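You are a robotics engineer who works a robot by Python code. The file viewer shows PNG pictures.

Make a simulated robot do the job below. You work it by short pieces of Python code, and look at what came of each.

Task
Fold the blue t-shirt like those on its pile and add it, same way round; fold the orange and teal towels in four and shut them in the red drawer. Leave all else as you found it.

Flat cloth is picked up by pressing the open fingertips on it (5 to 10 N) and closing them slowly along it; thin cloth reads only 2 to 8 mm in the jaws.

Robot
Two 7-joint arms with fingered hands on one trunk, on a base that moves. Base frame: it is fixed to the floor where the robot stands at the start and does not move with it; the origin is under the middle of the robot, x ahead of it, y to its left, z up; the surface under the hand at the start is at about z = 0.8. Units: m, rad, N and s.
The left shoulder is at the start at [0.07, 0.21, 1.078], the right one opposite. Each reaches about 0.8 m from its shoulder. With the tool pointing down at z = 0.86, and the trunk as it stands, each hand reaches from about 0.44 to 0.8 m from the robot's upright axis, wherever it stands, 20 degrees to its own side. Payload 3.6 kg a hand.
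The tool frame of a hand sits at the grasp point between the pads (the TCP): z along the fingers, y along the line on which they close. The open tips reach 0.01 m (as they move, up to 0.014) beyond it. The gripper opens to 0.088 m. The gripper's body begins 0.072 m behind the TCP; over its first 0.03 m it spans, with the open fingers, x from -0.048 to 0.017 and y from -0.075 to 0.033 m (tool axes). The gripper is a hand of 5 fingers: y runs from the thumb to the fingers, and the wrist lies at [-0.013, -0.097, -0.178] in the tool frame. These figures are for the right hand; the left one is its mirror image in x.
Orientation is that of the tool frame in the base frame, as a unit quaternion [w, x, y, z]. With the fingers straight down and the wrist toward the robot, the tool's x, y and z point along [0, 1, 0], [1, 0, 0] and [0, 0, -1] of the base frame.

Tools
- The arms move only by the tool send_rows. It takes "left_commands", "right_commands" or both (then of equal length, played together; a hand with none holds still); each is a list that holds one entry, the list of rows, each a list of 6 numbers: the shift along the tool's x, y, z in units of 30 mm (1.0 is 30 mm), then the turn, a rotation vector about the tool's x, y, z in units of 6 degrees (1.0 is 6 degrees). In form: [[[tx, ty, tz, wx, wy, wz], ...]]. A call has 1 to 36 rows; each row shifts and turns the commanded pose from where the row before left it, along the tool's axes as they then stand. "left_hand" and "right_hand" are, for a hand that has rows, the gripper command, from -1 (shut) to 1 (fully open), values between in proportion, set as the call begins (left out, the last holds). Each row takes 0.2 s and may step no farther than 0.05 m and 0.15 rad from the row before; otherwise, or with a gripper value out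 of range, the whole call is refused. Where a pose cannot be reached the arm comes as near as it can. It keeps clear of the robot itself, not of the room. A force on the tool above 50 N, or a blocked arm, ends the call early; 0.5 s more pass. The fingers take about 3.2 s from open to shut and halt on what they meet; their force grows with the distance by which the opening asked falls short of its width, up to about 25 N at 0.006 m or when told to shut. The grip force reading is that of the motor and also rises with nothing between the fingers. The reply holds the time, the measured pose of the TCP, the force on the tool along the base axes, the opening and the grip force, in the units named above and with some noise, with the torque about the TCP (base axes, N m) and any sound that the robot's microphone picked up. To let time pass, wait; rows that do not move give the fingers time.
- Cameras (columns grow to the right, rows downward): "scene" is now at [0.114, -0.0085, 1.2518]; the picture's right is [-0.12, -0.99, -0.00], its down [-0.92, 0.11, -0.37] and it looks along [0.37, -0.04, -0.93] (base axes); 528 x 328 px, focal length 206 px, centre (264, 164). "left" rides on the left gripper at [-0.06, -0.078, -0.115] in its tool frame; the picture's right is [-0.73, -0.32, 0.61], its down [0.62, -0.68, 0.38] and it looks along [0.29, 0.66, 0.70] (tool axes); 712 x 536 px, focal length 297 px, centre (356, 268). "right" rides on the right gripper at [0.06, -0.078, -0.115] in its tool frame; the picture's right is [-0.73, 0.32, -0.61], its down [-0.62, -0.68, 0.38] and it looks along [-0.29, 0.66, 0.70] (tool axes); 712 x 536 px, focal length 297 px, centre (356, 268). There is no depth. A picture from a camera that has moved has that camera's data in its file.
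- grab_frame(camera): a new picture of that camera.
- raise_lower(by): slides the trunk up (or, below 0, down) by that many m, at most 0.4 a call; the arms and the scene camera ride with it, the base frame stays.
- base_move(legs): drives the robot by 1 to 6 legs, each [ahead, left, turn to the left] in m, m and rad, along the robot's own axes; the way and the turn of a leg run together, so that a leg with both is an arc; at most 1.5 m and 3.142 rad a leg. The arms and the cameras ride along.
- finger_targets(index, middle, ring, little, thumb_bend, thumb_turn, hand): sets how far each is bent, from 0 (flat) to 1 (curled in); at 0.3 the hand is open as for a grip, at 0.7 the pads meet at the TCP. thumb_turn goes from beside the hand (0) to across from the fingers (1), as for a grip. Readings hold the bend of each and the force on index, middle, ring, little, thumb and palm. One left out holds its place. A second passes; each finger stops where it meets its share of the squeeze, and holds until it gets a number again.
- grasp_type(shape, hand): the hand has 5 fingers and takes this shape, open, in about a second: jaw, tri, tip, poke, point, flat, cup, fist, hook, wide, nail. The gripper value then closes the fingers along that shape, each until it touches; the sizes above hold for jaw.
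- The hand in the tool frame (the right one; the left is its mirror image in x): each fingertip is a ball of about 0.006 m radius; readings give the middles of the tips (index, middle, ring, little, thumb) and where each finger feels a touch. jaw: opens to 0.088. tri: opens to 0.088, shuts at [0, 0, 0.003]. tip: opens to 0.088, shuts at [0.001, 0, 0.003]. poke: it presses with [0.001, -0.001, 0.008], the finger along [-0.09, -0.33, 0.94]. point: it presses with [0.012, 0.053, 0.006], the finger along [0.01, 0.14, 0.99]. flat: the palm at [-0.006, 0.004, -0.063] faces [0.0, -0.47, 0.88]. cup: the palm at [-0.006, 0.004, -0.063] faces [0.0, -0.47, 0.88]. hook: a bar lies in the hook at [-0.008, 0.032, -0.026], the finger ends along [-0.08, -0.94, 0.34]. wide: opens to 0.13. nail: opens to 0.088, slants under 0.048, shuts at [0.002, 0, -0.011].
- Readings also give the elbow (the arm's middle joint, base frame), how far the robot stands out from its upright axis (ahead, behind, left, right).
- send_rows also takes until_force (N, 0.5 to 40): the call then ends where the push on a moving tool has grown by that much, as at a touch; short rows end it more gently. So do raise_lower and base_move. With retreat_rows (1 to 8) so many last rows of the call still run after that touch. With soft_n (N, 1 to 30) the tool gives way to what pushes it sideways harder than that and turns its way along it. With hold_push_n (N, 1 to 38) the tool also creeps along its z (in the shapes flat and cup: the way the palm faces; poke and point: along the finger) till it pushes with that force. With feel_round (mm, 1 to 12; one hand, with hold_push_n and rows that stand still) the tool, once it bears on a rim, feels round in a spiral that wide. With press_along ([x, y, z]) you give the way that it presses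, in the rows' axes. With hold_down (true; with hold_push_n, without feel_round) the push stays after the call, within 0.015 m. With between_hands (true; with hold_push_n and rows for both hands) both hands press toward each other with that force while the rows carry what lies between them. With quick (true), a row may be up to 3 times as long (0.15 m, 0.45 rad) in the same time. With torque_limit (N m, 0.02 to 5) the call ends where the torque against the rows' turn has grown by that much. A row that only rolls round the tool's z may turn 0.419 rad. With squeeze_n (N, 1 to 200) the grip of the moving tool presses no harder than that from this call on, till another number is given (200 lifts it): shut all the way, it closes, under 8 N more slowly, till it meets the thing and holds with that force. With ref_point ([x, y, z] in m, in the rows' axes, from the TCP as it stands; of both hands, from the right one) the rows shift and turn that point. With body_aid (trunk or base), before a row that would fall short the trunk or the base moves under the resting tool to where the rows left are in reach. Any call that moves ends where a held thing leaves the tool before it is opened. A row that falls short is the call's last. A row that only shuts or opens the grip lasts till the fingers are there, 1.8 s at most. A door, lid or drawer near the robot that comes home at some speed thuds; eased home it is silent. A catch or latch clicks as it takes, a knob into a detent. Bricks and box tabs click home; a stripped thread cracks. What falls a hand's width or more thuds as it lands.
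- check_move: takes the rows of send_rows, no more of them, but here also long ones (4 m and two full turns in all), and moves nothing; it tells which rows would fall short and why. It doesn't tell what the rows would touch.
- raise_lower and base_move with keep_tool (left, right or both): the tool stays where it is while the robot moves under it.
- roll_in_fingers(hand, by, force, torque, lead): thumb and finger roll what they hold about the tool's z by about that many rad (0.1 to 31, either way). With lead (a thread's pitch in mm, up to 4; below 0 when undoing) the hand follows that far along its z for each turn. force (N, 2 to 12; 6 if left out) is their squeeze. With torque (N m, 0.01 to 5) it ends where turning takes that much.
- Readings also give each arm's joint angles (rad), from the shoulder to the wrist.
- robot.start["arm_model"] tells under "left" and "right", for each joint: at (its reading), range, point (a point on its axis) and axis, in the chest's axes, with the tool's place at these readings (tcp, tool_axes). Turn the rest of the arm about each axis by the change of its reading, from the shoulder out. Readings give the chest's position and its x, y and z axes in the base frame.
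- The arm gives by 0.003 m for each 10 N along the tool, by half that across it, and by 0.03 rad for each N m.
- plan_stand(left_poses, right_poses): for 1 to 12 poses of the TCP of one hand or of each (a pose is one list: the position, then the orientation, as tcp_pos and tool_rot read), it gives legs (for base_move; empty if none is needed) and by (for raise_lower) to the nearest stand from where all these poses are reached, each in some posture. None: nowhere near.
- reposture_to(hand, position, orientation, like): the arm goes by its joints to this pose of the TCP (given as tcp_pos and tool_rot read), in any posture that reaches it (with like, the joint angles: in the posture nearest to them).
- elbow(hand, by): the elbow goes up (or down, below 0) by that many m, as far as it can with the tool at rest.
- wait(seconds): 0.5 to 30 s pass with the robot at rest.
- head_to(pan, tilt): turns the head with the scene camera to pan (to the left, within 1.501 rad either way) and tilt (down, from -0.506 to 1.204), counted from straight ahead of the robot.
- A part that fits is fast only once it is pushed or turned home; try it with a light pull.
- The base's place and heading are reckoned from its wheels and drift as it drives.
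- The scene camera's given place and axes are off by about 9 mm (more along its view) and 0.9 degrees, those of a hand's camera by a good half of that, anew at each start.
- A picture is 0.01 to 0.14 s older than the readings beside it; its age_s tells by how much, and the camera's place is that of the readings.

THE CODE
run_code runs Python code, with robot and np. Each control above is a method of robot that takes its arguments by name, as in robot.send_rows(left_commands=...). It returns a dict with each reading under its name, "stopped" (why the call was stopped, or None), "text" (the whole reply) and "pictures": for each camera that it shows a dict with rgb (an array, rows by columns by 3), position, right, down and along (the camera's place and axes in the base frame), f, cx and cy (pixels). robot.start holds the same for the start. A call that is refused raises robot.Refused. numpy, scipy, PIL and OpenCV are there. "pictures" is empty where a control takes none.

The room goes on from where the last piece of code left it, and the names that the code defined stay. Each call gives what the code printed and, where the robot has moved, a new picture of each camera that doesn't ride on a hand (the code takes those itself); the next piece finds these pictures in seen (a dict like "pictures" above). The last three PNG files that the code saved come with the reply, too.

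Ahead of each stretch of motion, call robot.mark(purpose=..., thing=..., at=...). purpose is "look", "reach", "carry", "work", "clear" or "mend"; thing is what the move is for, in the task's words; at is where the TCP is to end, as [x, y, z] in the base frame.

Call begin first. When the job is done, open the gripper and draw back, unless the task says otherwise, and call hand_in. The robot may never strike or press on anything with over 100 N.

Request:
begin()

```text
The code runs in /workdir/runs/start0.
t: 0.0
left_tcp_pos: [0.5637, 0.0762, 1.0259]
left_tool_rot: [-0.001, 0.706, 0.708, 0.001]
left_force: [0.0, 0.0, 0.0]
left_moment: [0.0, 0.0, 0.0]
left_gripper_width: 0.0877
left_grip_force: 0.0
left_shape: jaw
left_bend: [0.3, 0.3, 0.3, 0.3, 0.3, 0.97]
left_finger forces: [0.0, 0.0, 0.0, 0.0, 0.1, 0.0]
left_fingertips: [[-0.0053, 0.0495, 0.0025], [0.0091, 0.0501, 0.0029], [0.0235, 0.0507, -0.0001], [0.0366, 0.0479, -0.016], [0.0004, -0.0492, 0.0009]]
left_joint angles: [2.187, 0.503, -1.97, 1.737, 1.47, -1.169, 1.26]
left_elbow: [0.306, 0.335, 1.232]
right_tcp_pos: [0.4091, -0.395, 0.9179]
right_tool_rot: [-0.001, 0.707, 0.707, 0.0]
right_force: [0.0, 0.0, 0.0]
right_moment: [0.0, 0.0, 0.0]
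right_gripper_width: 0.0877
right_grip_force: 0.0
right_shape: jaw
right_bend: [0.3, 0.3, 0.3, 0.3, 0.3, 0.97]
right_finger forces: [0.0, 0.0, 0.0, 0.0, 0.0, 0.1]
right_fingertips: [[0.0047, 0.0494, 0.0022], [-0.009, 0.0498, 0.0031], [-0.0229, 0.0507, 0.0002], [-0.0358, 0.0482, -0.0163], [0.0, -0.0499, 0.0019]]
right_joint angles: [0.073, 2.304, -0.499, 2.25, 1.403, -0.298, 0.838]
right_elbow: [0.081, -0.447, 1.275]
trunk travel left (down, up): [-0.614, 0.326]
robot x, y, heading: [-0.0007, 0.0006, -0.001]
stands out: [0.63, 0.27, 0.4, 0.52]
chest position: [0.0024, -0.001, 1.0783]
chest axes: [[1.0, 0.0001, -0.0023], [-0.0001, 1.0, 0.0009], [0.0023, -0.0009, 1.0]]
head pan, tilt: [-0.12, 1.189]
at 0 s; pictures: scene
```

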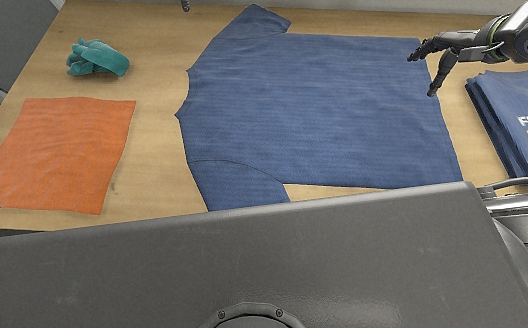

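```python
import numpy as np, cv2
from PIL import Image
print(robot.start.keys())
print(robot.start['text'] if 'text' in robot.start else '')
def save(p,name,s=2):
    im=Image.fromarray(np.asarray(p['rgb']).astype(np.uint8))
    im=im.resize((int(im.width*s),int(im.height*s)),Image.LANCZOS); im.save(name)
P={}
for c in ['scene','left','right']:
    r=robot.grab_frame(camera=c)
    P[c]=r['pictures'][c]
    print({k:v for k,v in P[c].items() if k!='rgb'})
    save(P[c],c+'.png',3 if c=='scene' else 1.5)
print(robot.start['arm_model'])
```

```text
dict_keys(['stopped', 'text', 't', 'left_tcp_pos', 'left_tool_rot', 'left_force', 'left_moment', 'left_gripper_width', 'left_grip_force', 'left_shape', 'left_bend', 'left_finger forces', 'left_fingertips', 'left_joint angles', 'left_elbow', 'right_tcp_pos', 'right_tool_rot', 'right_force', 'right_moment', 'right_gripper_width', 'right_grip_force', 'right_shape', 'right_bend', 'right_finger forces', 'right_fingertips', 'right_joint angles', 'right_elbow', 'trunk travel left (down, up)', 'robot x, y, heading', 'stands out', 'chest position', 'chest axes', 'head pan, tilt', 'pictures', 'arm_model'])
t: 0.0
left_tcp_pos: [0.5637, 0.0762, 1.0259]
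left_tool_rot: [-0.001, 0.706, 0.708, 0.001]
left_force: [0.0, 0.0, 0.0]
left_moment: [0.0, 0.0, 0.0]
left_gripper_width: 0.0877
left_grip_force: 0.0
left_shape: jaw
left_bend: [0.3, 0.3, 0.3, 0.3, 0.3, 0.97]
left_finger forces: [0.0, 0.0, 0.0, 0.0, 0.1, 0.0]
left_fingertips: [[-0.0053, 0.0495, 0.0025], [0.0091, 0.0501, 0.0029], [0.0235, 0.0507, -0.0001], [0.0366, 0.0479, -0.016], [0.0004, -0.0492, 0.0009]]
left_joint angles: [2.187, 0.503, -1.97, 1.737, 1.47, -1.169, 1.26]
left_elbow: [0.306, 0.335, 1.232]
right_tcp_pos: [0.4091, -0.395, 0.9179]
right_tool_rot: [-0.001, 0.707, 0.707, 0.0]
right_force: [0.0, 0.0, 0.0]
right_moment: [0.0, 0.0, 0.0]
right_gripper_width: 0.0877
right_grip_force: 0.0
right_shape: jaw
right_bend: [0.3, 0.3, 0.3, 0.3, 0.3, 0.97]
right_finger forces: [0.0, 0.0, 0.0, 0.0, 0.0, 0.1]
right_fingertips: [[0.0047, 0.0494, 0.0022], [-0.009, 0.0498, 0.0031], [-0.0229, 0.0507, 0.0002], [-0.0358, 0.0482, -0.0163], [0.0, -0.0499, 0.0019]]
right_joint angles: [0.073, 2.304, -0.499, 2.25, 1.403, -0.298, 0.838]
right_elbow: [0.081, -0.447, 1.275]
trunk travel left (down, up): [-0.614, 0.326]
robot x, y, heading: [-0.0007, 0.0006, -0.001]
stands out: [0.63, 0.27, 0.4, 0.52]
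chest position: [0.0024, -0.001, 1.0783]
chest axes: [[1.0, 0.0001, -0.0023], [-0.0001, 1.0, 0.0009], [0.0023, -0.0009, 1.0]]
head pan, tilt: [-0.12, 1.189]
{'position': array([ 0.114 , -0.0085,  1.2518]), 'right': array([-1.205e-01, -9.927e-01, -6.000e-04]), 'down': array([-0.9217,  0.1121, -0.3713]), 'along': array([ 0.3686, -0.0442, -0.9285]), 'f': 205.7, 'cx': 264.0, 'cy': 164.0, 'age_s': 0.052}
{'position': array([0.4851, 0.0173, 1.14  ]), 'right': array([-0.3204, -0.7262, -0.6083]), 'down': array([-0.6826,  0.6222, -0.3833]), 'along': array([ 0.6568,  0.2925, -0.6951]), 'f': 296.6, 'cx': 356.0, 'cy': 268.0, 'age_s': 0.055}
{'position': array([ 0.3312, -0.3345,  1.0341]), 'right': array([ 0.3234, -0.7265,  0.6064]), 'down': array([-0.6808, -0.6236, -0.3841]), 'along': array([ 0.6572, -0.2886, -0.6963]), 'f': 296.6, 'cx': 356.0, 'cy': 268.0, 'age_s': 0.034}
{'left': {'at': [2.1876, 0.50265, -1.96995, 1.7359, 1.46939, -1.1685, 1.26048], 'range': [[-1.15192, 2.96706], [-0.40143, 2.56563], [-2.56563, 2.56563], [0.03491, 2.51327], [-2.86234, 2.86234], [-1.41372, 1.41372], [-3.00197, 3.00197]], 'point': [[0.0676, 0.1434, 0.0002], [0.0676, 0.2113, 0.0001], [0.1332, 0.2557, 0.0469], [0.3036, 0.3357, 0.1542], [0.3699, 0.2641, 0.1554], [0.4614, 0.0907, 0.1275], [0.4947, 0.0907, 0.0838]], 'axis': [[0.0, -1.0, 0.0009], [-0.5802, 0.0008, 0.8145], [-0.7137, -0.4823, -0.508], [0.3821, 0.3397, -0.8594], [-0.4618, 0.8757, 0.1408], [-0.7577, -0.3069, -0.576], [-0.6051, -0.0001, 0.7961]], 'slides': [False, False, False, False, False, False, False], 'tcp': [0.559, 0.0781, -0.0499], 'tool_axes': [[-0.0014, 1.0, -0.0009], [1.0, 0.0014, 0.0042], [0.0042, -0.0009, -1.0]]}, 'right': {'at': [0.07383, 2.30436, -0.49847, 2.25008, 1.4029, -0.29775, 0.83741], 'range': [[-1.15192, 2.96706], [-0.40143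, 2.56563], [-2.56563, 2.56563], [0.03491, 2.51327], [-2.86234, 2.86234], [-1.41372, 1.41372], [-3.00197, 3.00197]], 'point': [[0.0676, -0.1414, 0.0004], [0.0676, -0.2093, 0.0005], [0.0629, -0.2776, 0.062], [0.0782, -0.4463, 0.1971], [0.162, -0.4487, 0.1471], [0.3075, -0.4058, 0.0198], [0.3407, -0.4058, -0.0241]], 'axis': [[0.0, -1.0, 0.0009], [-0.9971, -0.0001, -0.0761], [-0.0509, -0.7422, 0.6683], [0.427, 0.5887, 0.6864], [0.7344, 0.217, -0.6431], [0.5914, -0.6694, 0.4496], [0.6044, -0.001, -0.7967]], 'slides': [False, False, False, False, False, False, False], 'tcp': [0.4049, -0.3934, -0.1578], 'tool_axes': [[0.0006, 1.0, -0.0008], [1.0, -0.0006, 0.0033], [0.0033, -0.0008, -1.0]]}}
at 0 s; pictures: scene.png, left.png, right.png
```

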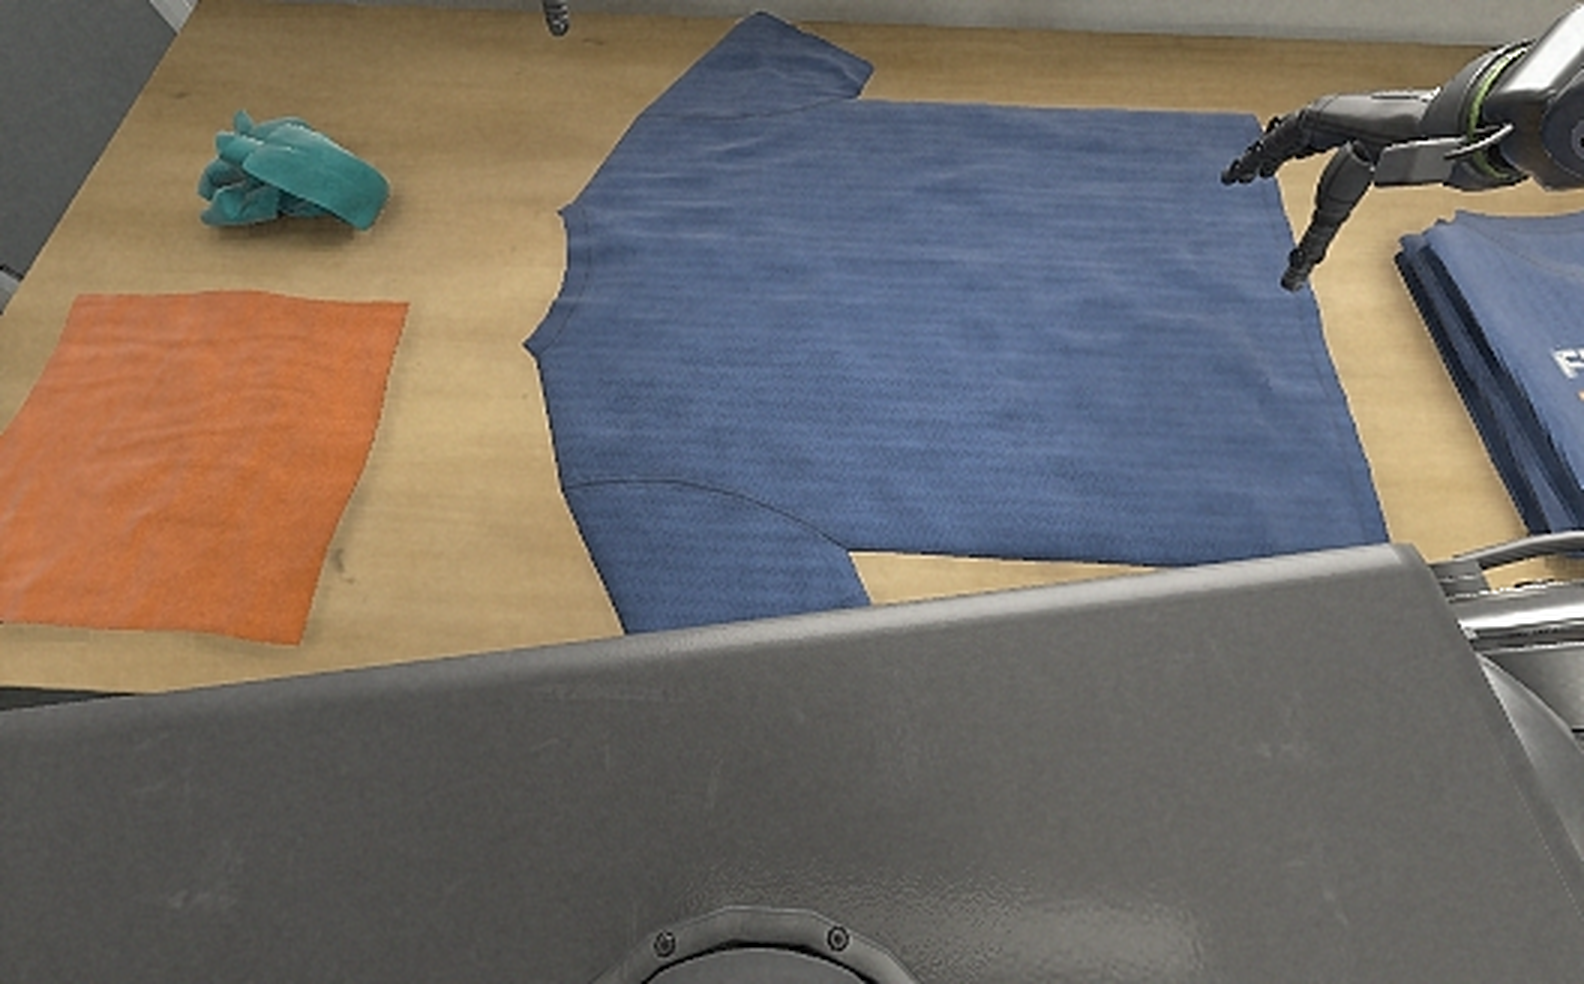

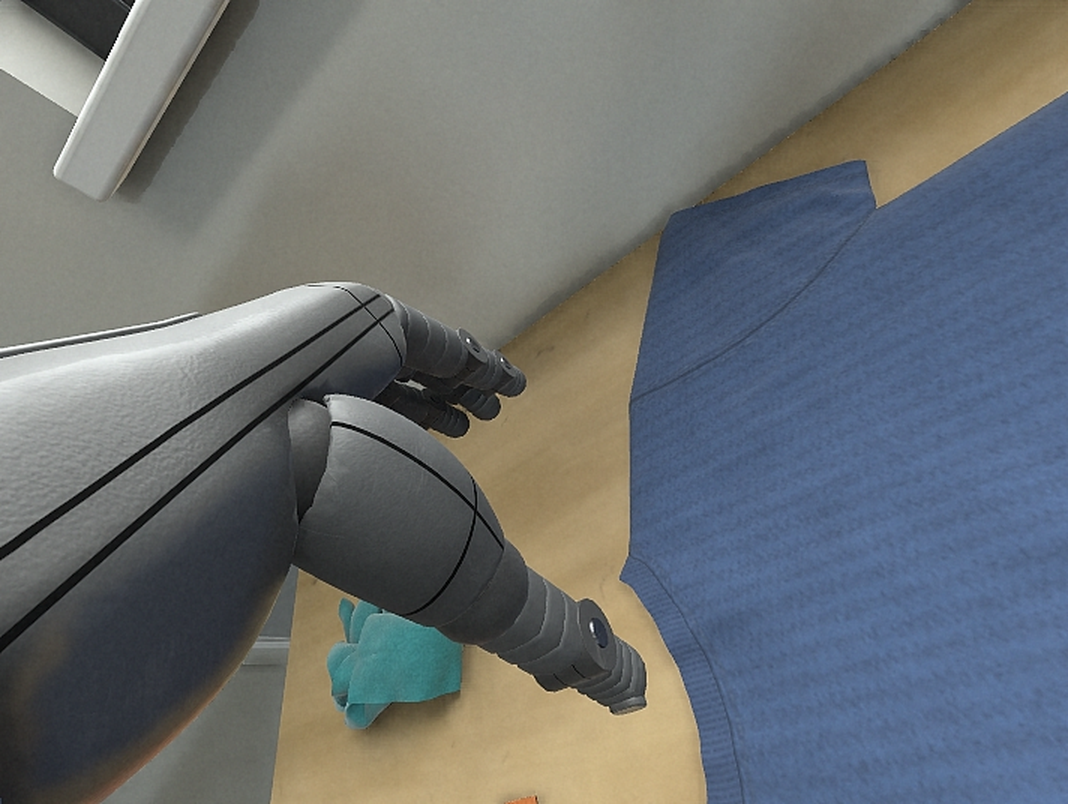

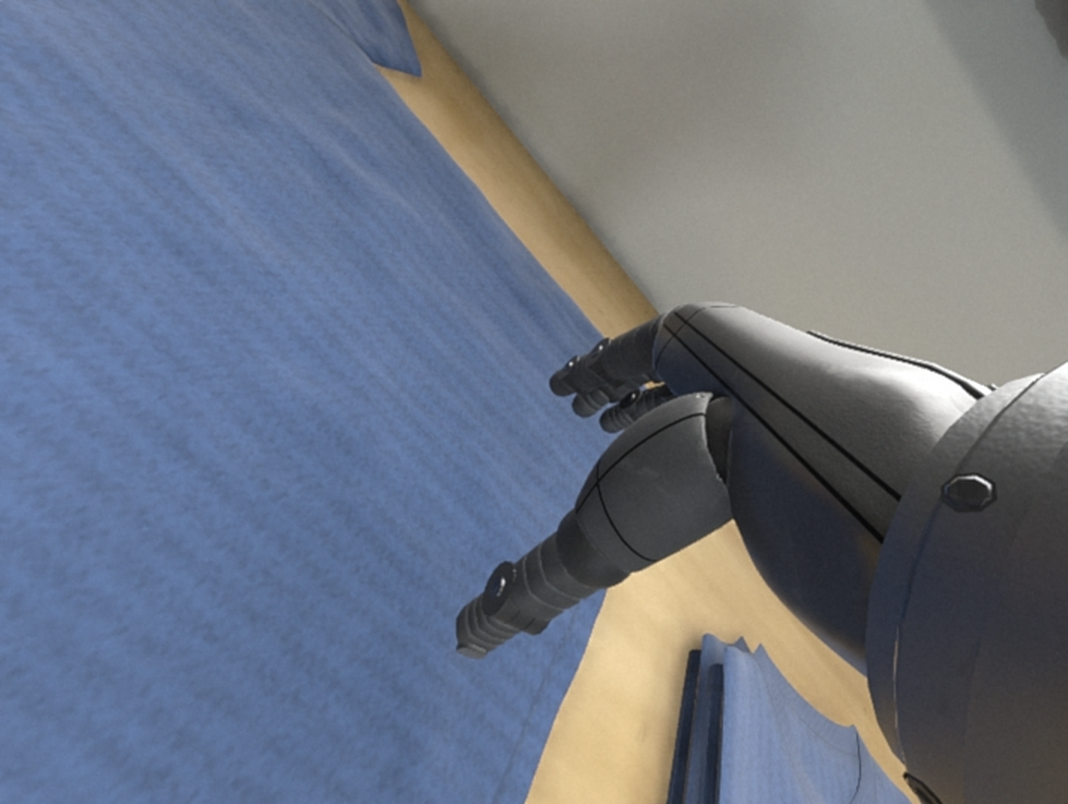

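```python
robot.mark(purpose="look", thing="pile of t-shirts", at=[0.4091,-0.395,0.9179])
r=robot.head_to(pan=-1.0, tilt=0.95)
pR=robot.grab_frame(camera='scene')['pictures']['scene']; save(pR,'a.png',3)
print({k:v for k,v in pR.items() if k!='rgb'})
robot.mark(purpose="look", thing="red drawer", at=[0.5637,0.0762,1.0259])
r=robot.head_to(pan=0.9, tilt=0.8)
pL=robot.grab_frame(camera='scene')['pictures']['scene']; save(pL,'b.png',3)
print({k:v for k,v in pL.items() if k!='rgb'})
```

```text
{'position': array([ 0.0963, -0.0687,  1.2689]), 'right': array([-0.8413, -0.5406,  0.0014]), 'down': array([-0.4404,  0.6838, -0.5817]), 'along': array([ 0.3135, -0.49  , -0.8134]), 'f': 205.7, 'cx': 264.0, 'cy': 164.0, 'age_s': 0.047}
{'position': array([0.1087, 0.0691, 1.2818]), 'right': array([ 0.7831, -0.6219, -0.0023]), 'down': array([-0.4468, -0.56  , -0.6977]), 'along': array([ 0.4326,  0.5474, -0.7164]), 'f': 205.7, 'cx': 264.0, 'cy': 164.0, 'age_s': 0.024}
at 4 s; pictures: scene, a.png, b.png
```

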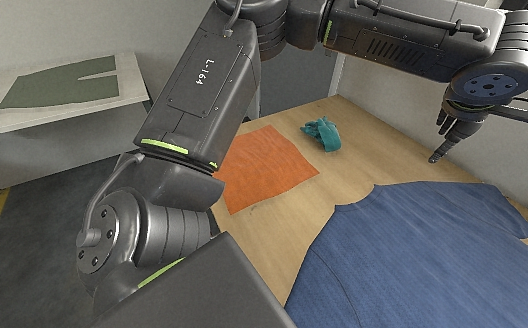

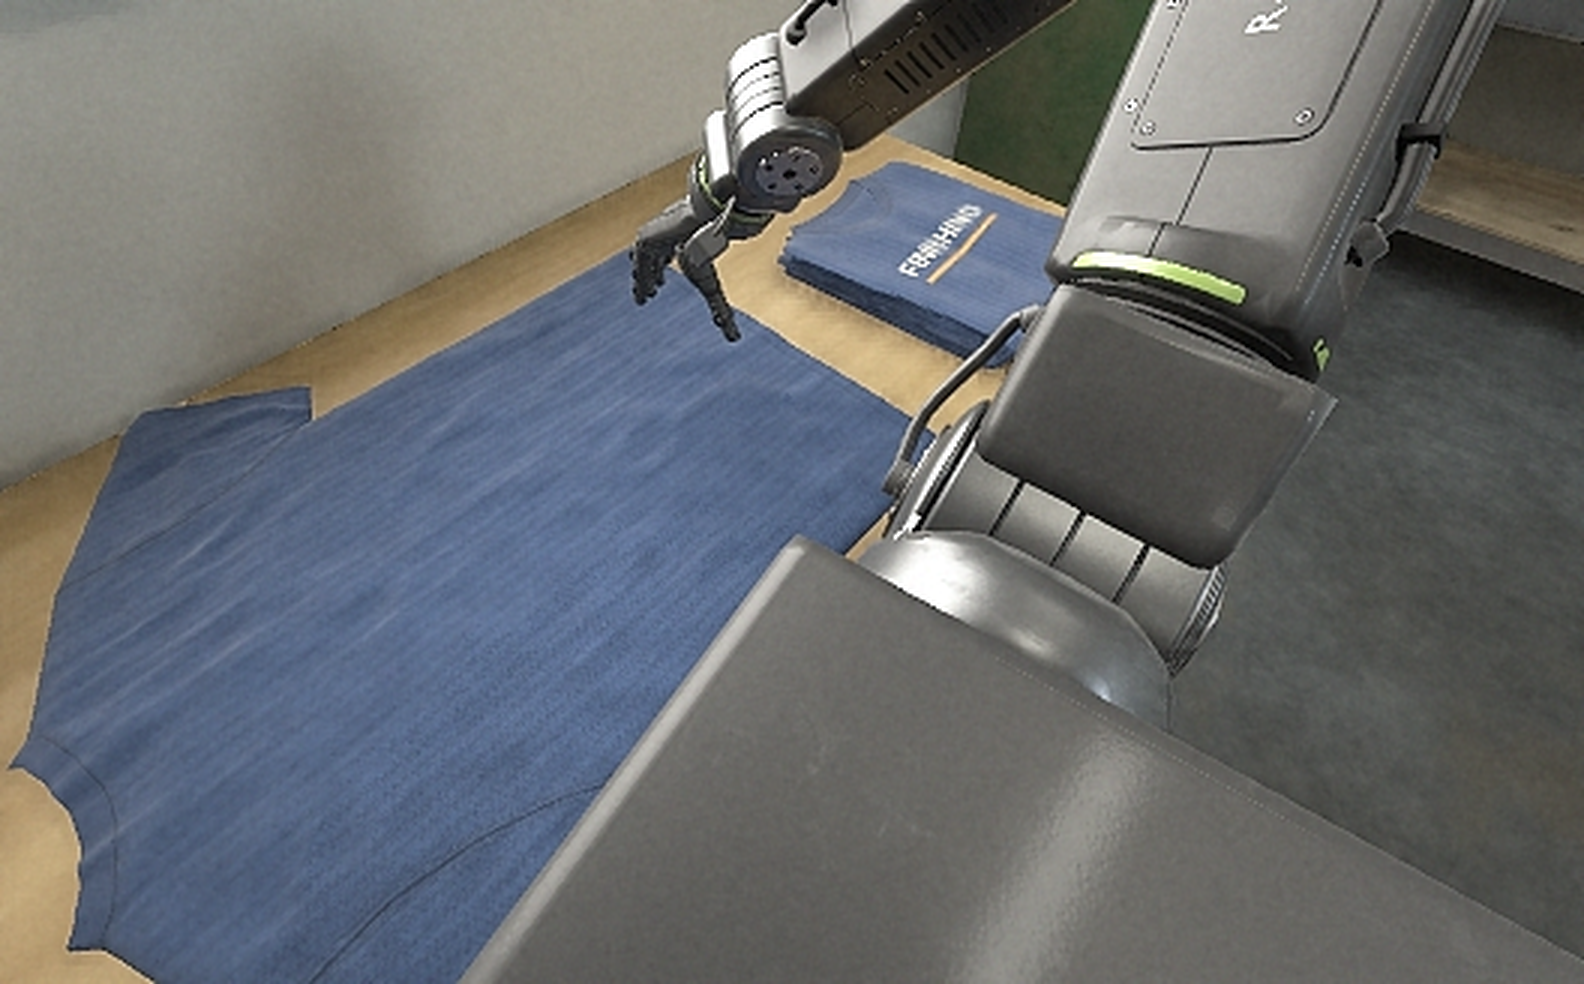

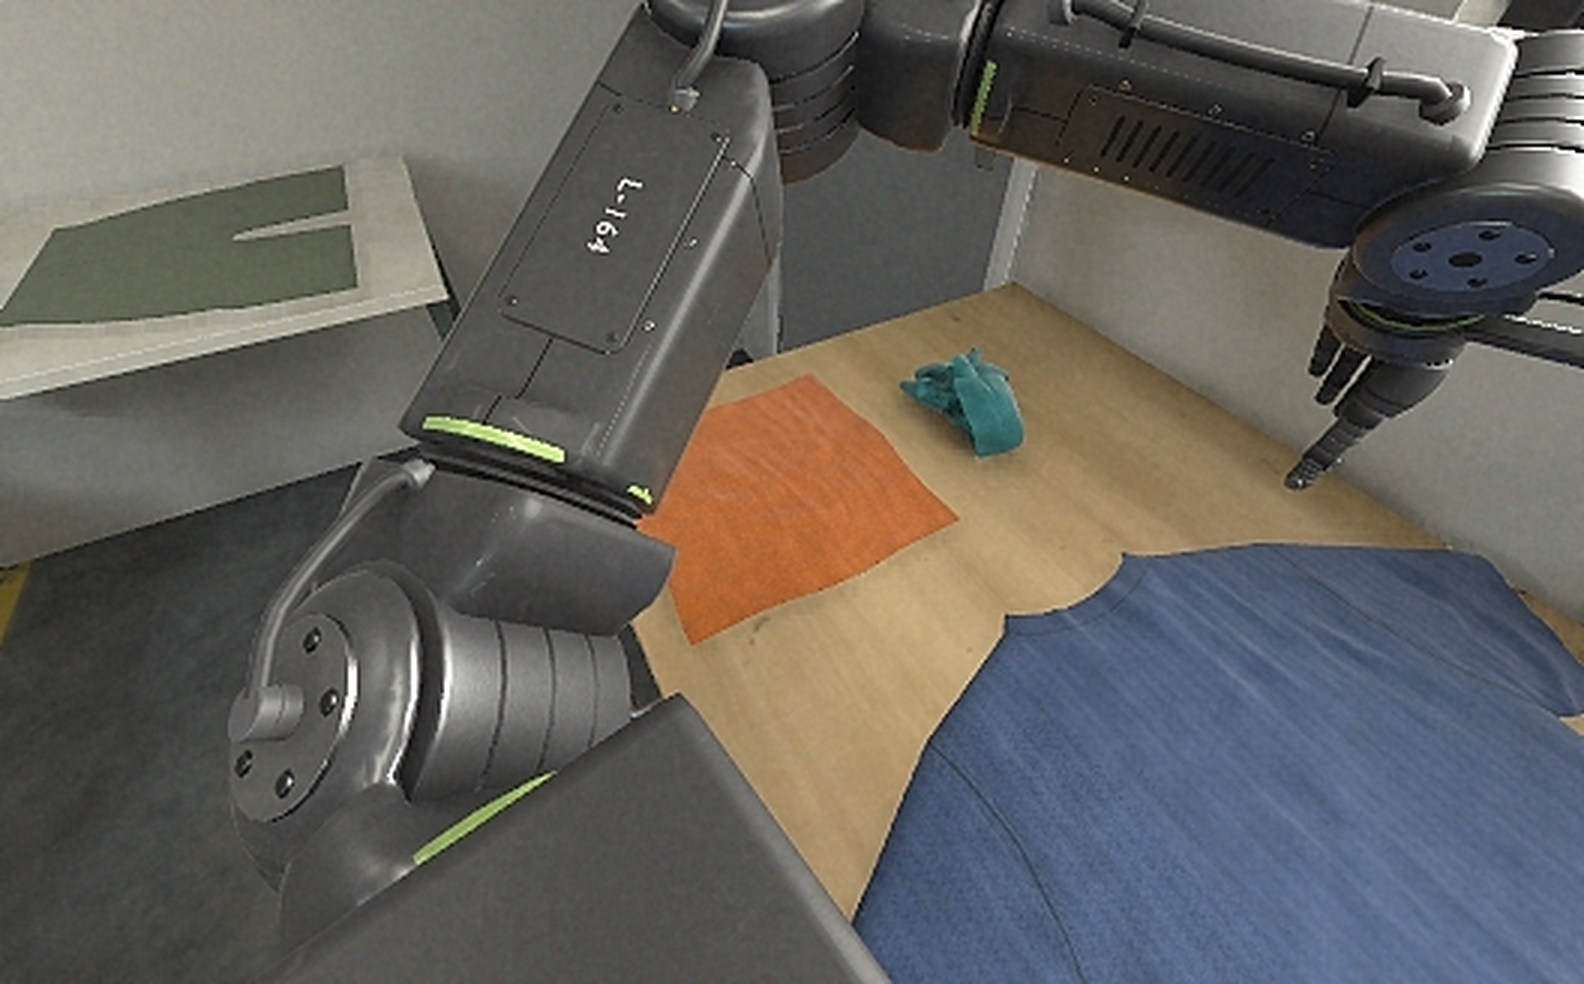

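```python
from PIL import ImageDraw
def ray(p,u,v):
    d=p['along']+p['right']*(u-p['cx'])/p['f']+p['down']*(v-p['cy'])/p['f']
    return np.array(p['position']),d/np.linalg.norm(d)
def px2w(p,u,v,z=0.8):
    o,d=ray(p,u,v); return o+d*(z-o[2])/d[2]
def w2px(p,X):
    X=np.asarray(X,float)-p['position']
    a=X@p['along']
    return p['cx']+p['f']*(X@p['right'])/a, p['cy']+p['f']*(X@p['down'])/a, a
def ortho(p,x0,x1,y0,y1,z=0.8,res=0.001,grid=0.1,name=None):
    # picture: up = +x, left = +y
    xs=np.arange(x1,x0,-res); ys=np.arange(y1,y0,-res)
    X,Y=np.meshgrid(xs,ys,indexing='ij')
    u,v,a=w2px(p,np.stack([X,Y,np.full_like(X,z)],-1))
    u[a<=0.01]=-10
    img=cv2.remap(np.asarray(p['rgb']).astype(np.uint8),u.astype(np.float32),v.astype(np.float32),cv2.INTER_CUBIC)
    im=Image.fromarray(img)
    if grid:
        d=ImageDraw.Draw(im,'RGBA')
        for gx in np.arange(np.ceil(x0/grid)*grid,x1,grid):
            r=(x1-gx)/res; d.line([(0,r),(im.width,r)],fill=(255,255,0,90)); d.text((2,r-11),'x%.2f'%gx,fill=(255,255,255,255))
        for gy in np.arange(np.ceil(y0/grid)*grid,y1,grid):
            c=(y1-gy)/res; d.line([(c,0),(c,im.height)],fill=(255,255,0,90)); d.text((c+2,2),'y%.2f'%gy,fill=(255,255,255,255))
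    if name: im.save(name)
    return im
ortho(P['scene'],-0.1,1.0,-1.0,0.9,res=0.0012,name='a.png')
ortho(pR,-0.1,1.0,-1.2,0.7,res=0.0012,name='b.png')
ortho(pL,-0.1,1.0,-0.6,1.3,res=0.0012,name='c.png')
```

```text
at 4 s; pictures: a.png, b.png, c.png
```

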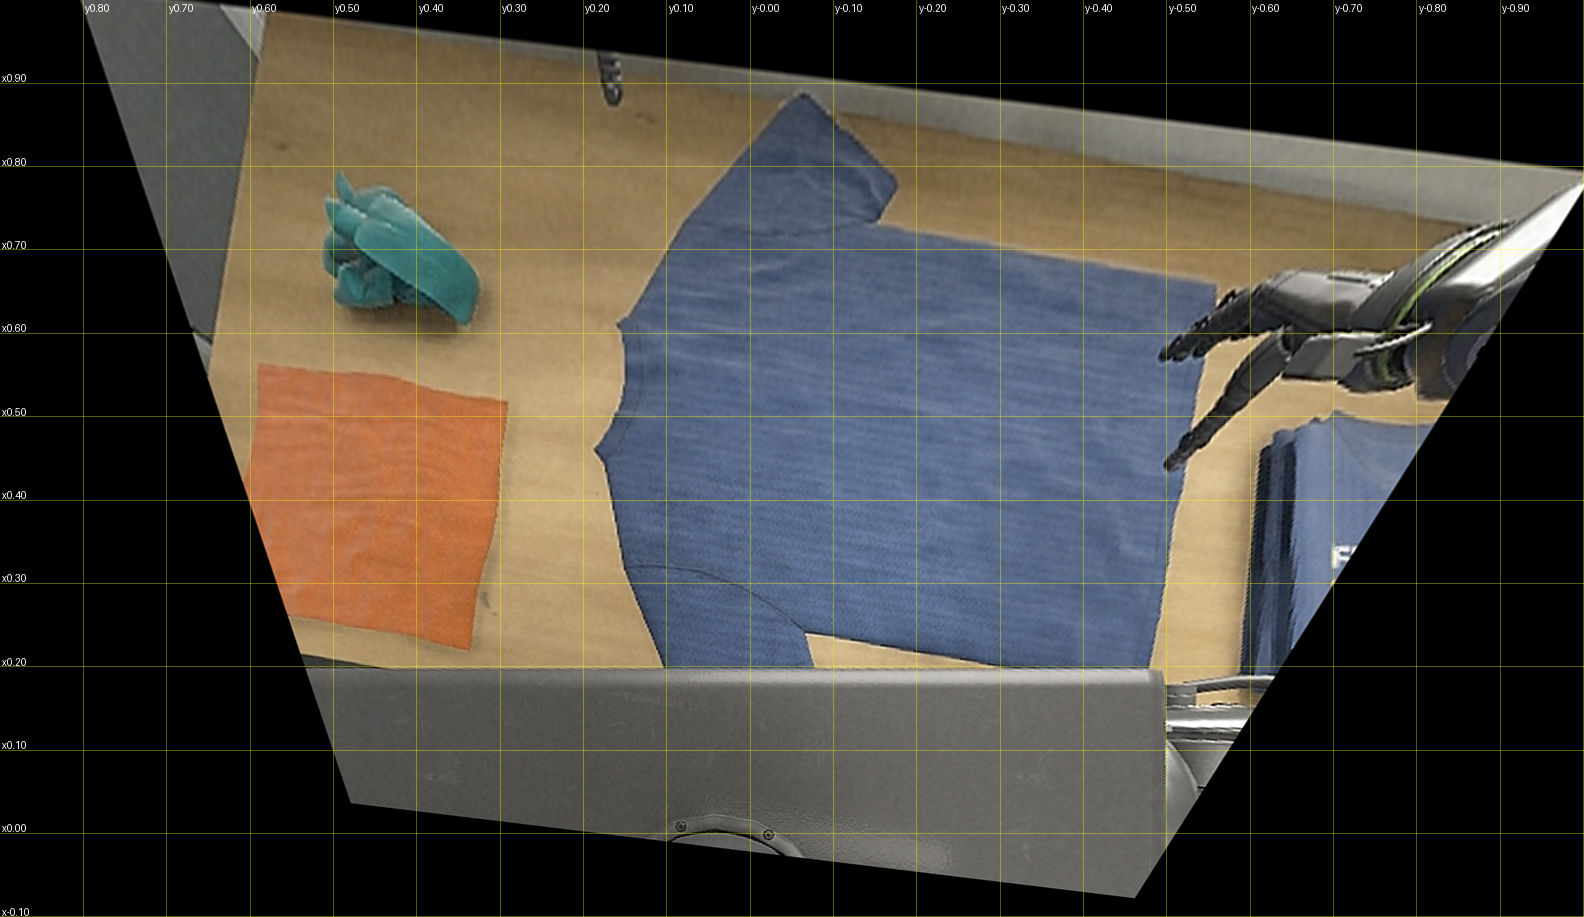

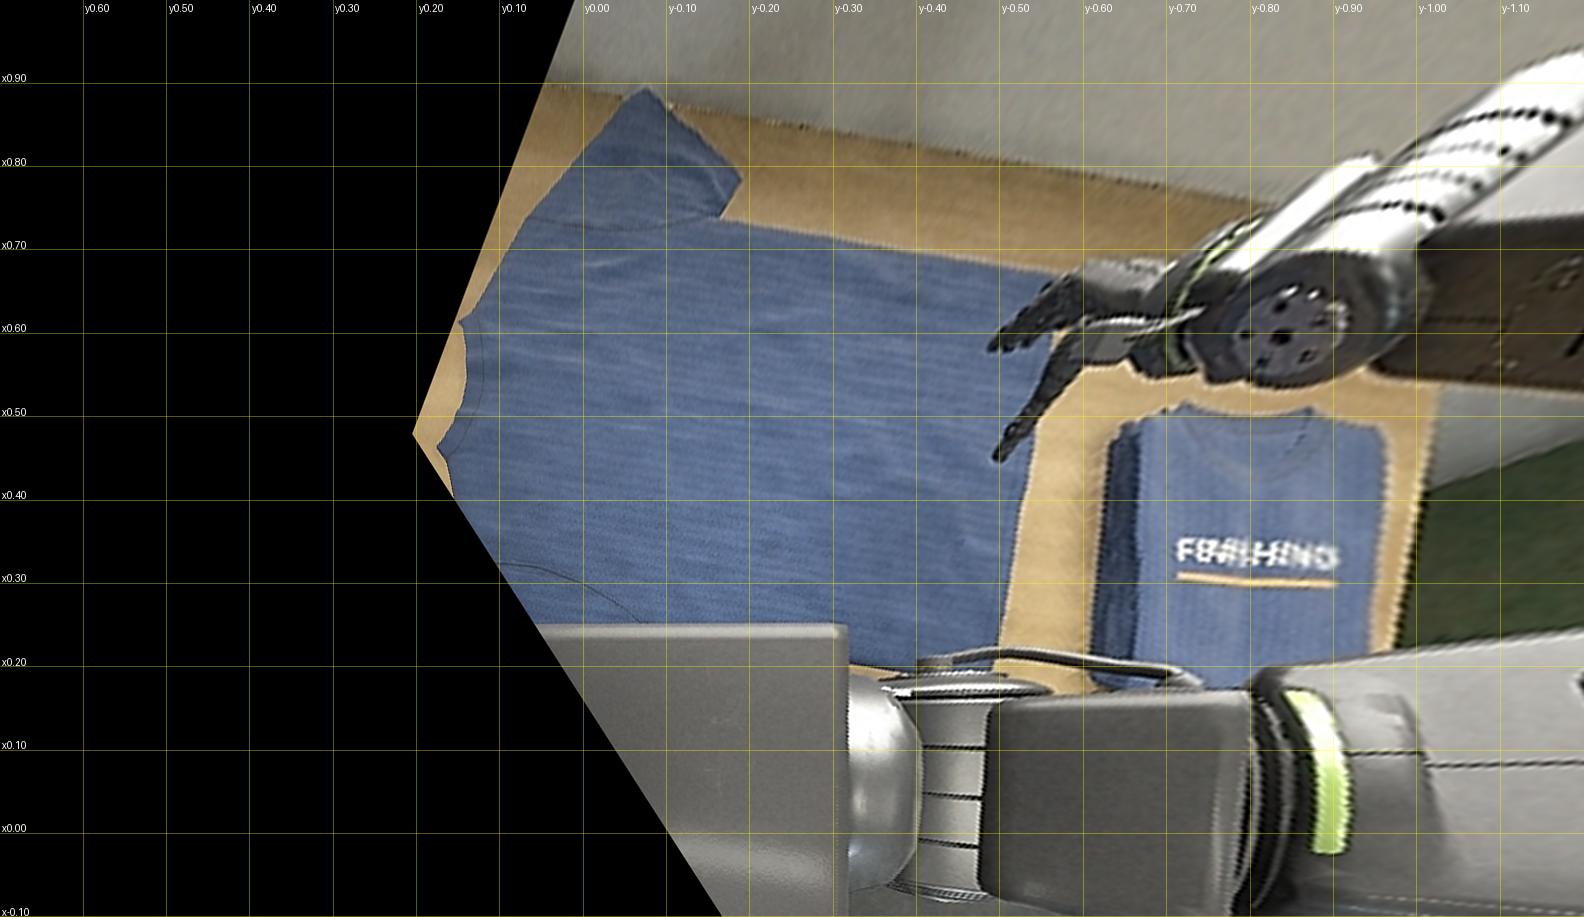

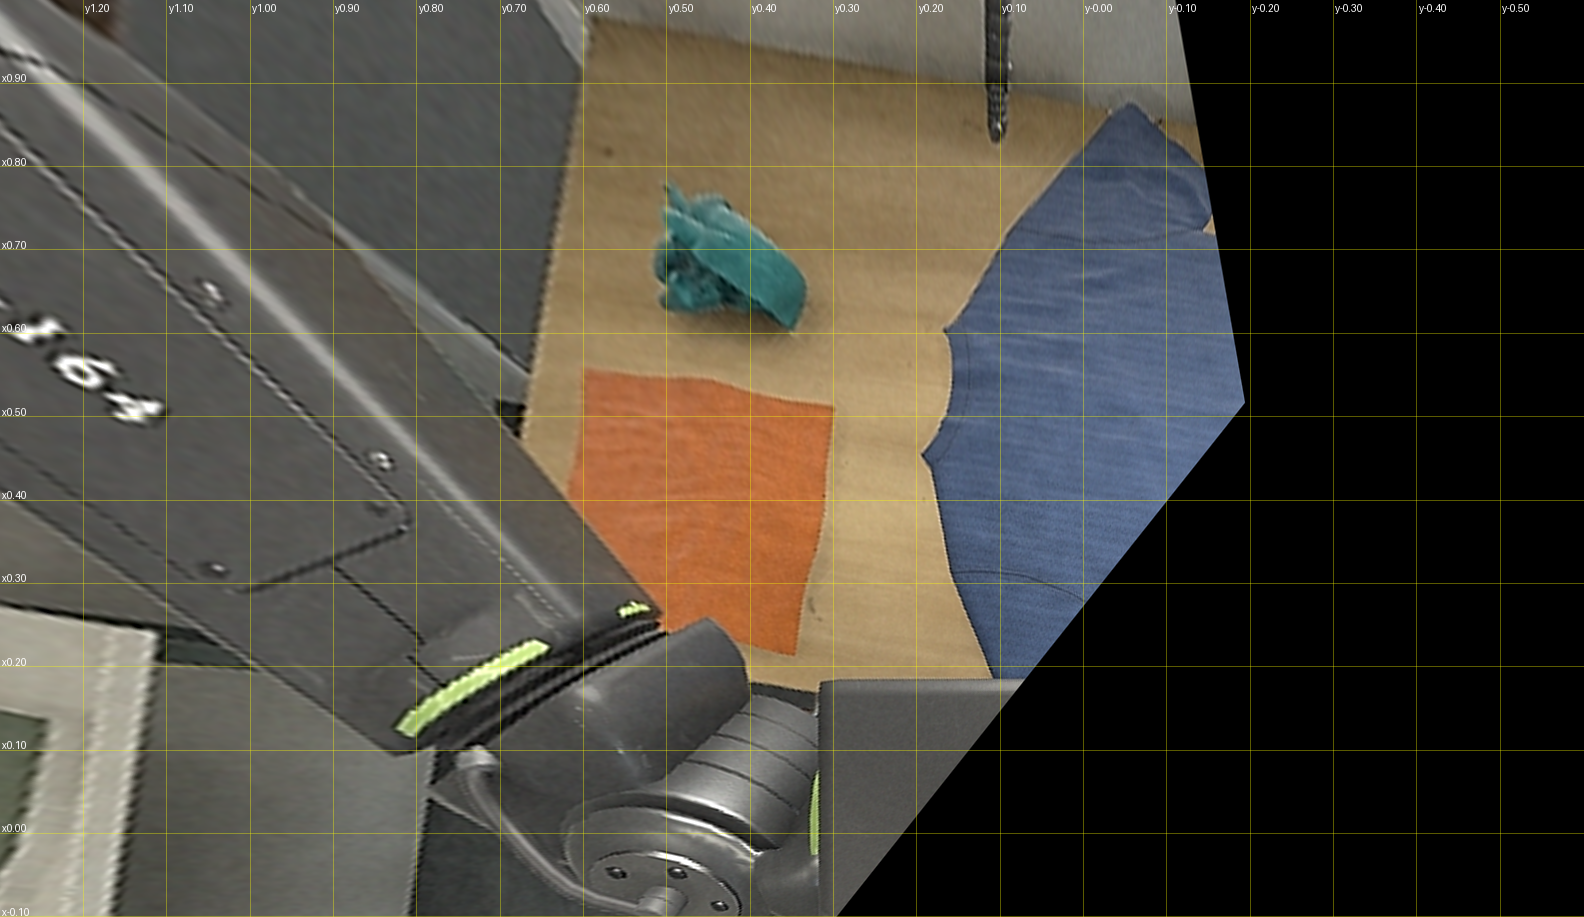

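```python
robot.mark(purpose="look", thing="red drawer", at=[0.5637,0.0762,1.0259])
r=robot.head_to(pan=1.5, tilt=0.35)
pL2=robot.grab_frame(camera='scene')['pictures']['scene']; save(pL2,'a.png',3)
r=robot.head_to(pan=-1.5, tilt=0.35)
pR2=robot.grab_frame(camera='scene')['pictures']['scene']; save(pR2,'b.png',3)
```

```text
at 8 s; pictures: scene, a.png, b.png
```

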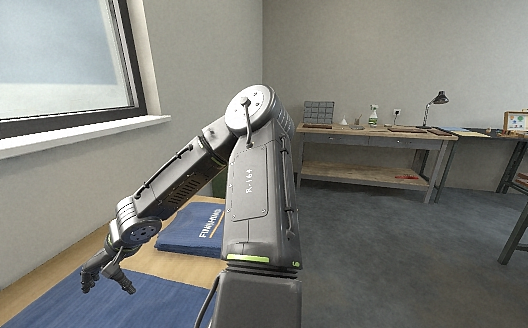

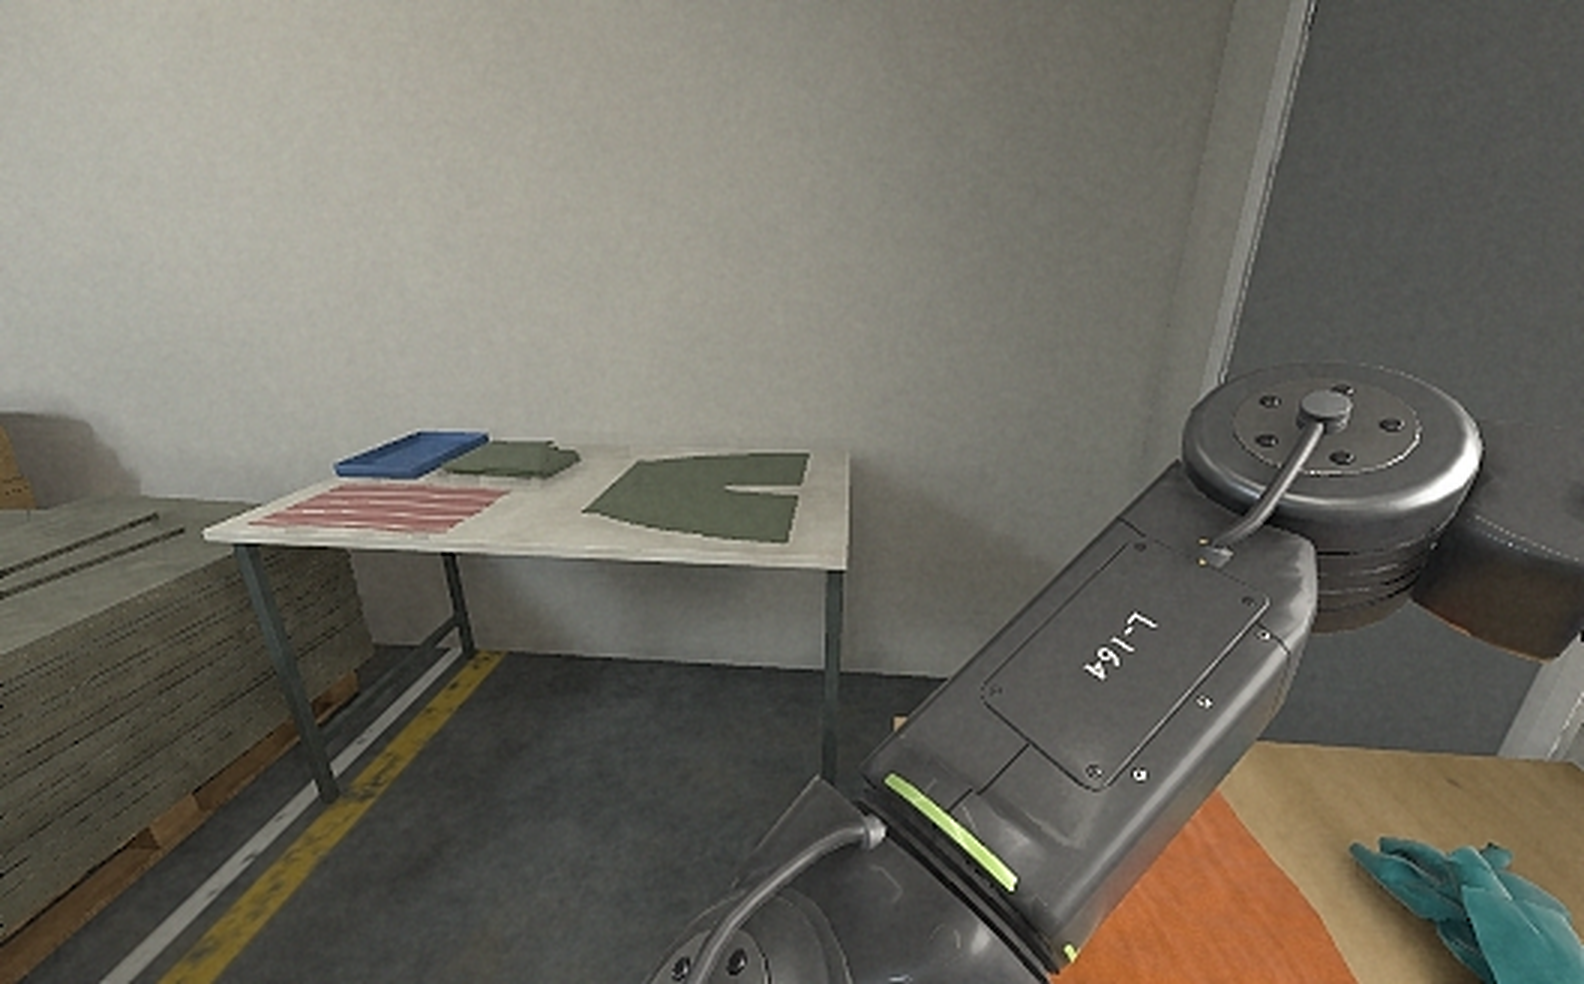

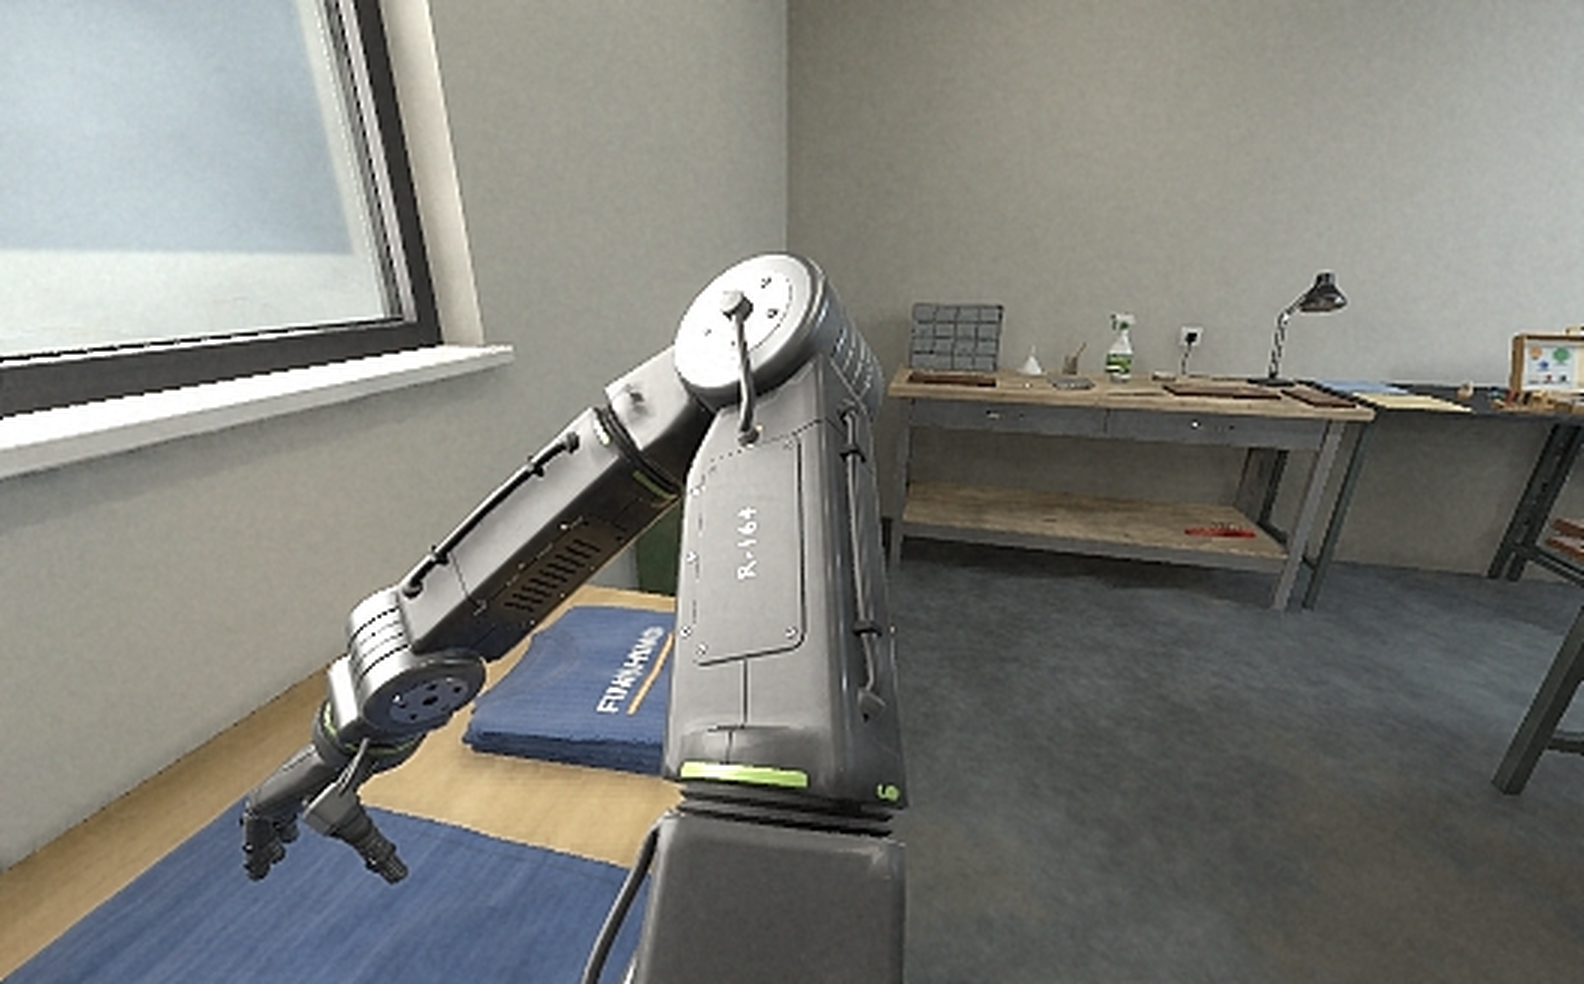

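```python
from scipy.spatial.transform import Rotation as Rot, Slerp
from scipy.optimize import least_squares
AM=robot.start['arm_model']
def q2R(q): return Rot.from_quat([q[1],q[2],q[3],q[0]]).as_matrix()
def R2q(R):
    x,y,z,w=Rot.from_matrix(R).as_quat(); return [float(w),float(x),float(y),float(z)]
def rv(v): return Rot.from_rotvec(np.asarray(v,float)).as_matrix()
def Rz(a): return rv([0,0,a])
def fk(h,q):
    m=AM[h]; R=np.eye(3); t=np.zeros(3); pts=[];axs=[]
    for i in range(7):
        p=np.array(m['point'][i]); a=np.array(m['axis'][i]); a=a/np.linalg.norm(a)
        pts.append(R@p+t); axs.append(R@a)
        Ri=rv(a*(q[i]-m['at'][i])); t=R@(p-Ri@p)+t; R=R@Ri
    return R@np.array(m['tcp'])+t, R@np.array(m['tool_axes']).T, np.array(pts), np.array(axs)
# check left model against right mirrored
s=robot.start
for h in ['left','right']:
    p,R,pts,axs=fk(h,s[h+'_joint angles']); print(h,p+np.array(s['chest position']),s[h+'_tcp_pos']); 
    p,R,pts,axs=fk(h,np.zeros(7)); print(np.round(p,3),np.round(R,2),np.round(pts,3),np.round(axs,2),sep='\n')
# table edge
p0=P['scene']
a=px2w(p0,205/3,1/3); b=px2w(p0,1480/3,47/3); print(a,b,np.degrees(np.arctan2(a[0]-b[0],a[1]-b[1])))
for n,(u,v) in dict(hemfar=(1257,116),armpitfar=(860,97),cufffar_lo=(874,67),cufffar_hi=(762,11),shfar=(640,116),neckfar=(559,211),necknear=(524,345),shnear=(563,491),armpitnear=(849,550),nearside=(1150,566),hemnearvis=(1389,543),nearedge1=(0,688),nearedge2=(160,693),leftedge1=(195,5),leftedge2=(5,310)).items():
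    print(n,np.round(px2w(p0,u/3,v/3),3))
```

```text
left [0.56096776 0.0771564  1.02784013] [0.5637, 0.0762, 1.0259]
[ 0.04   0.198 -0.798]
[[-0.   0.8 -0.6]
 [ 1.  -0.  -0. ]
 [-0.  -0.6 -0.8]]
[[ 0.068  0.143  0.   ]
 [ 0.068  0.211  0.   ]
 [ 0.068  0.211 -0.092]
 [ 0.098  0.211 -0.306]
 [ 0.069  0.211 -0.4  ]
 [ 0.069  0.211 -0.598]
 [ 0.069  0.211 -0.653]]
[[ 0. -1.  0.]
 [ 1.  0.  0.]
 [-0.  0.  1.]
 [ 0. -1.  0.]
 [-0.  0.  1.]
 [ 0. -1.  0.]
 [-0.  0.  1.]]
right [ 0.40703986 -0.3944923   0.92001514] [0.4091, -0.395, 0.9179]
[ 0.04  -0.197 -0.798]
[[ 0.   0.8 -0.6]
 [ 1.  -0.  -0. ]
 [-0.  -0.6 -0.8]]
[[ 0.068 -0.141  0.   ]
 [ 0.068 -0.209  0.   ]
 [ 0.068 -0.209 -0.092]
 [ 0.097 -0.21  -0.306]
 [ 0.069 -0.21  -0.399]
 [ 0.069 -0.21  -0.597]
 [ 0.069 -0.21  -0.652]]
[[ 0. -1.  0.]
 [-1. -0. -0.]
 [ 0. -0. -1.]
 [-0. -1.  0.]
 [ 0. -0. -1.]
 [-0. -1.  0.]
 [ 0. -0. -1.]]
[0.98301044 0.57072123 0.8       ] [ 0.72802263 -0.84990759  0.8       ] 10.175634012760824
hemfar [ 0.654 -0.562  0.8  ]
armpitfar [ 0.732 -0.156  0.8  ]
cufffar_lo [ 0.777 -0.179  0.8  ]
cufffar_hi [ 0.887 -0.067  0.8  ]
shfar [0.732 0.076 0.8  ]
neckfar [0.61  0.158 0.8  ]
necknear [0.459 0.185 0.8  ]
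shnear [0.316 0.149 0.8  ]
armpitnear [ 0.241 -0.067  0.8  ]
nearside [ 0.201 -0.29   0.8  ]
hemnearvis [ 0.197 -0.477  0.8  ]
nearedge1 [0.214 0.538 0.8  ]
nearedge2 [0.197 0.426 0.8  ]
leftedge1 [0.977 0.58  0.8  ]
leftedge2 [0.552 0.648 0.8  ]
at 8 s; pictures: none, as the robot has not moved
```

```python
TH=-0.166
RT=Rz(TH)
def T2B(p): return RT@np.asarray(p,float)
def B2T(p): return RT.T@np.asarray(p,float)
R0=np.array([[0,1,0],[1,0,0],[0,0,-1.]])  # tool down, wrist toward robot
def Rtool(yaw=0,pitch=0,roll=0,base=None):
    # degrees. pitch>0: fingers point forward (along tool y heading); roll about the heading axis; yaw about z (table frame)
    b=RT if base is None else base
    return b@Rz(np.radians(yaw))@rv([0,-np.radians(pitch),0])@rv([np.radians(roll),0,0])@R0
def ik(h,p,R,q0=None,w=0.002):
    m=AM[h]; lo=np.array(m['range'])[:,0]+0.03; hi=np.array(m['range'])[:,1]-0.03
    if q0 is None: q0=np.array([0.6,0.8,-0.5,1.6,0.8,-0.3,0.5])
    q0=np.clip(q0,lo+1e-3,hi-1e-3)
    def f(q):
        pp,RR,_,_=fk(h,q)
        return np.r_[pp-p,0.2*Rot.from_matrix(RR@R.T).as_rotvec(),w*(q-q0)]
    s=least_squares(f,q0,bounds=(lo,hi),max_nfev=60)
    return s.x,np.linalg.norm(s.fun[:6])
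for dz in [0,0.1,0.15,0.2,0.25]:
    for pitch in [-30,0,30]:
        ok=[]
        for x in np.arange(0.25,0.9,0.025):
            q,e=ik('right',np.array([x,-0.25,0.81-1.078-dz]),Rtool(0,pitch,0,np.eye(3)))
            if e<0.002: ok.append(x)
        print(dz,pitch,np.round([min(ok),max(ok)],3) if ok else None)
```

```text
0 -30 [0.3  0.65]
0 0 [0.4  0.75]
0 30 [0.425 0.8  ]
0.1 -30 [0.25  0.625]
0.1 0 [0.325 0.725]
0.1 30 [0.25  0.775]
0.15 -30 [0.25 0.6 ]
0.15 0 [0.25 0.7 ]
0.15 30 [0.25 0.75]
0.2 -30 [0.25 0.6 ]
0.2 0 [0.25  0.675]
0.2 30 [0.25 0.7 ]
0.25 -30 [0.25 0.55]
0.25 0 [0.25 0.65]
0.25 30 [0.25  0.675]
at 8 s; pictures: none, as the robot has not moved
```

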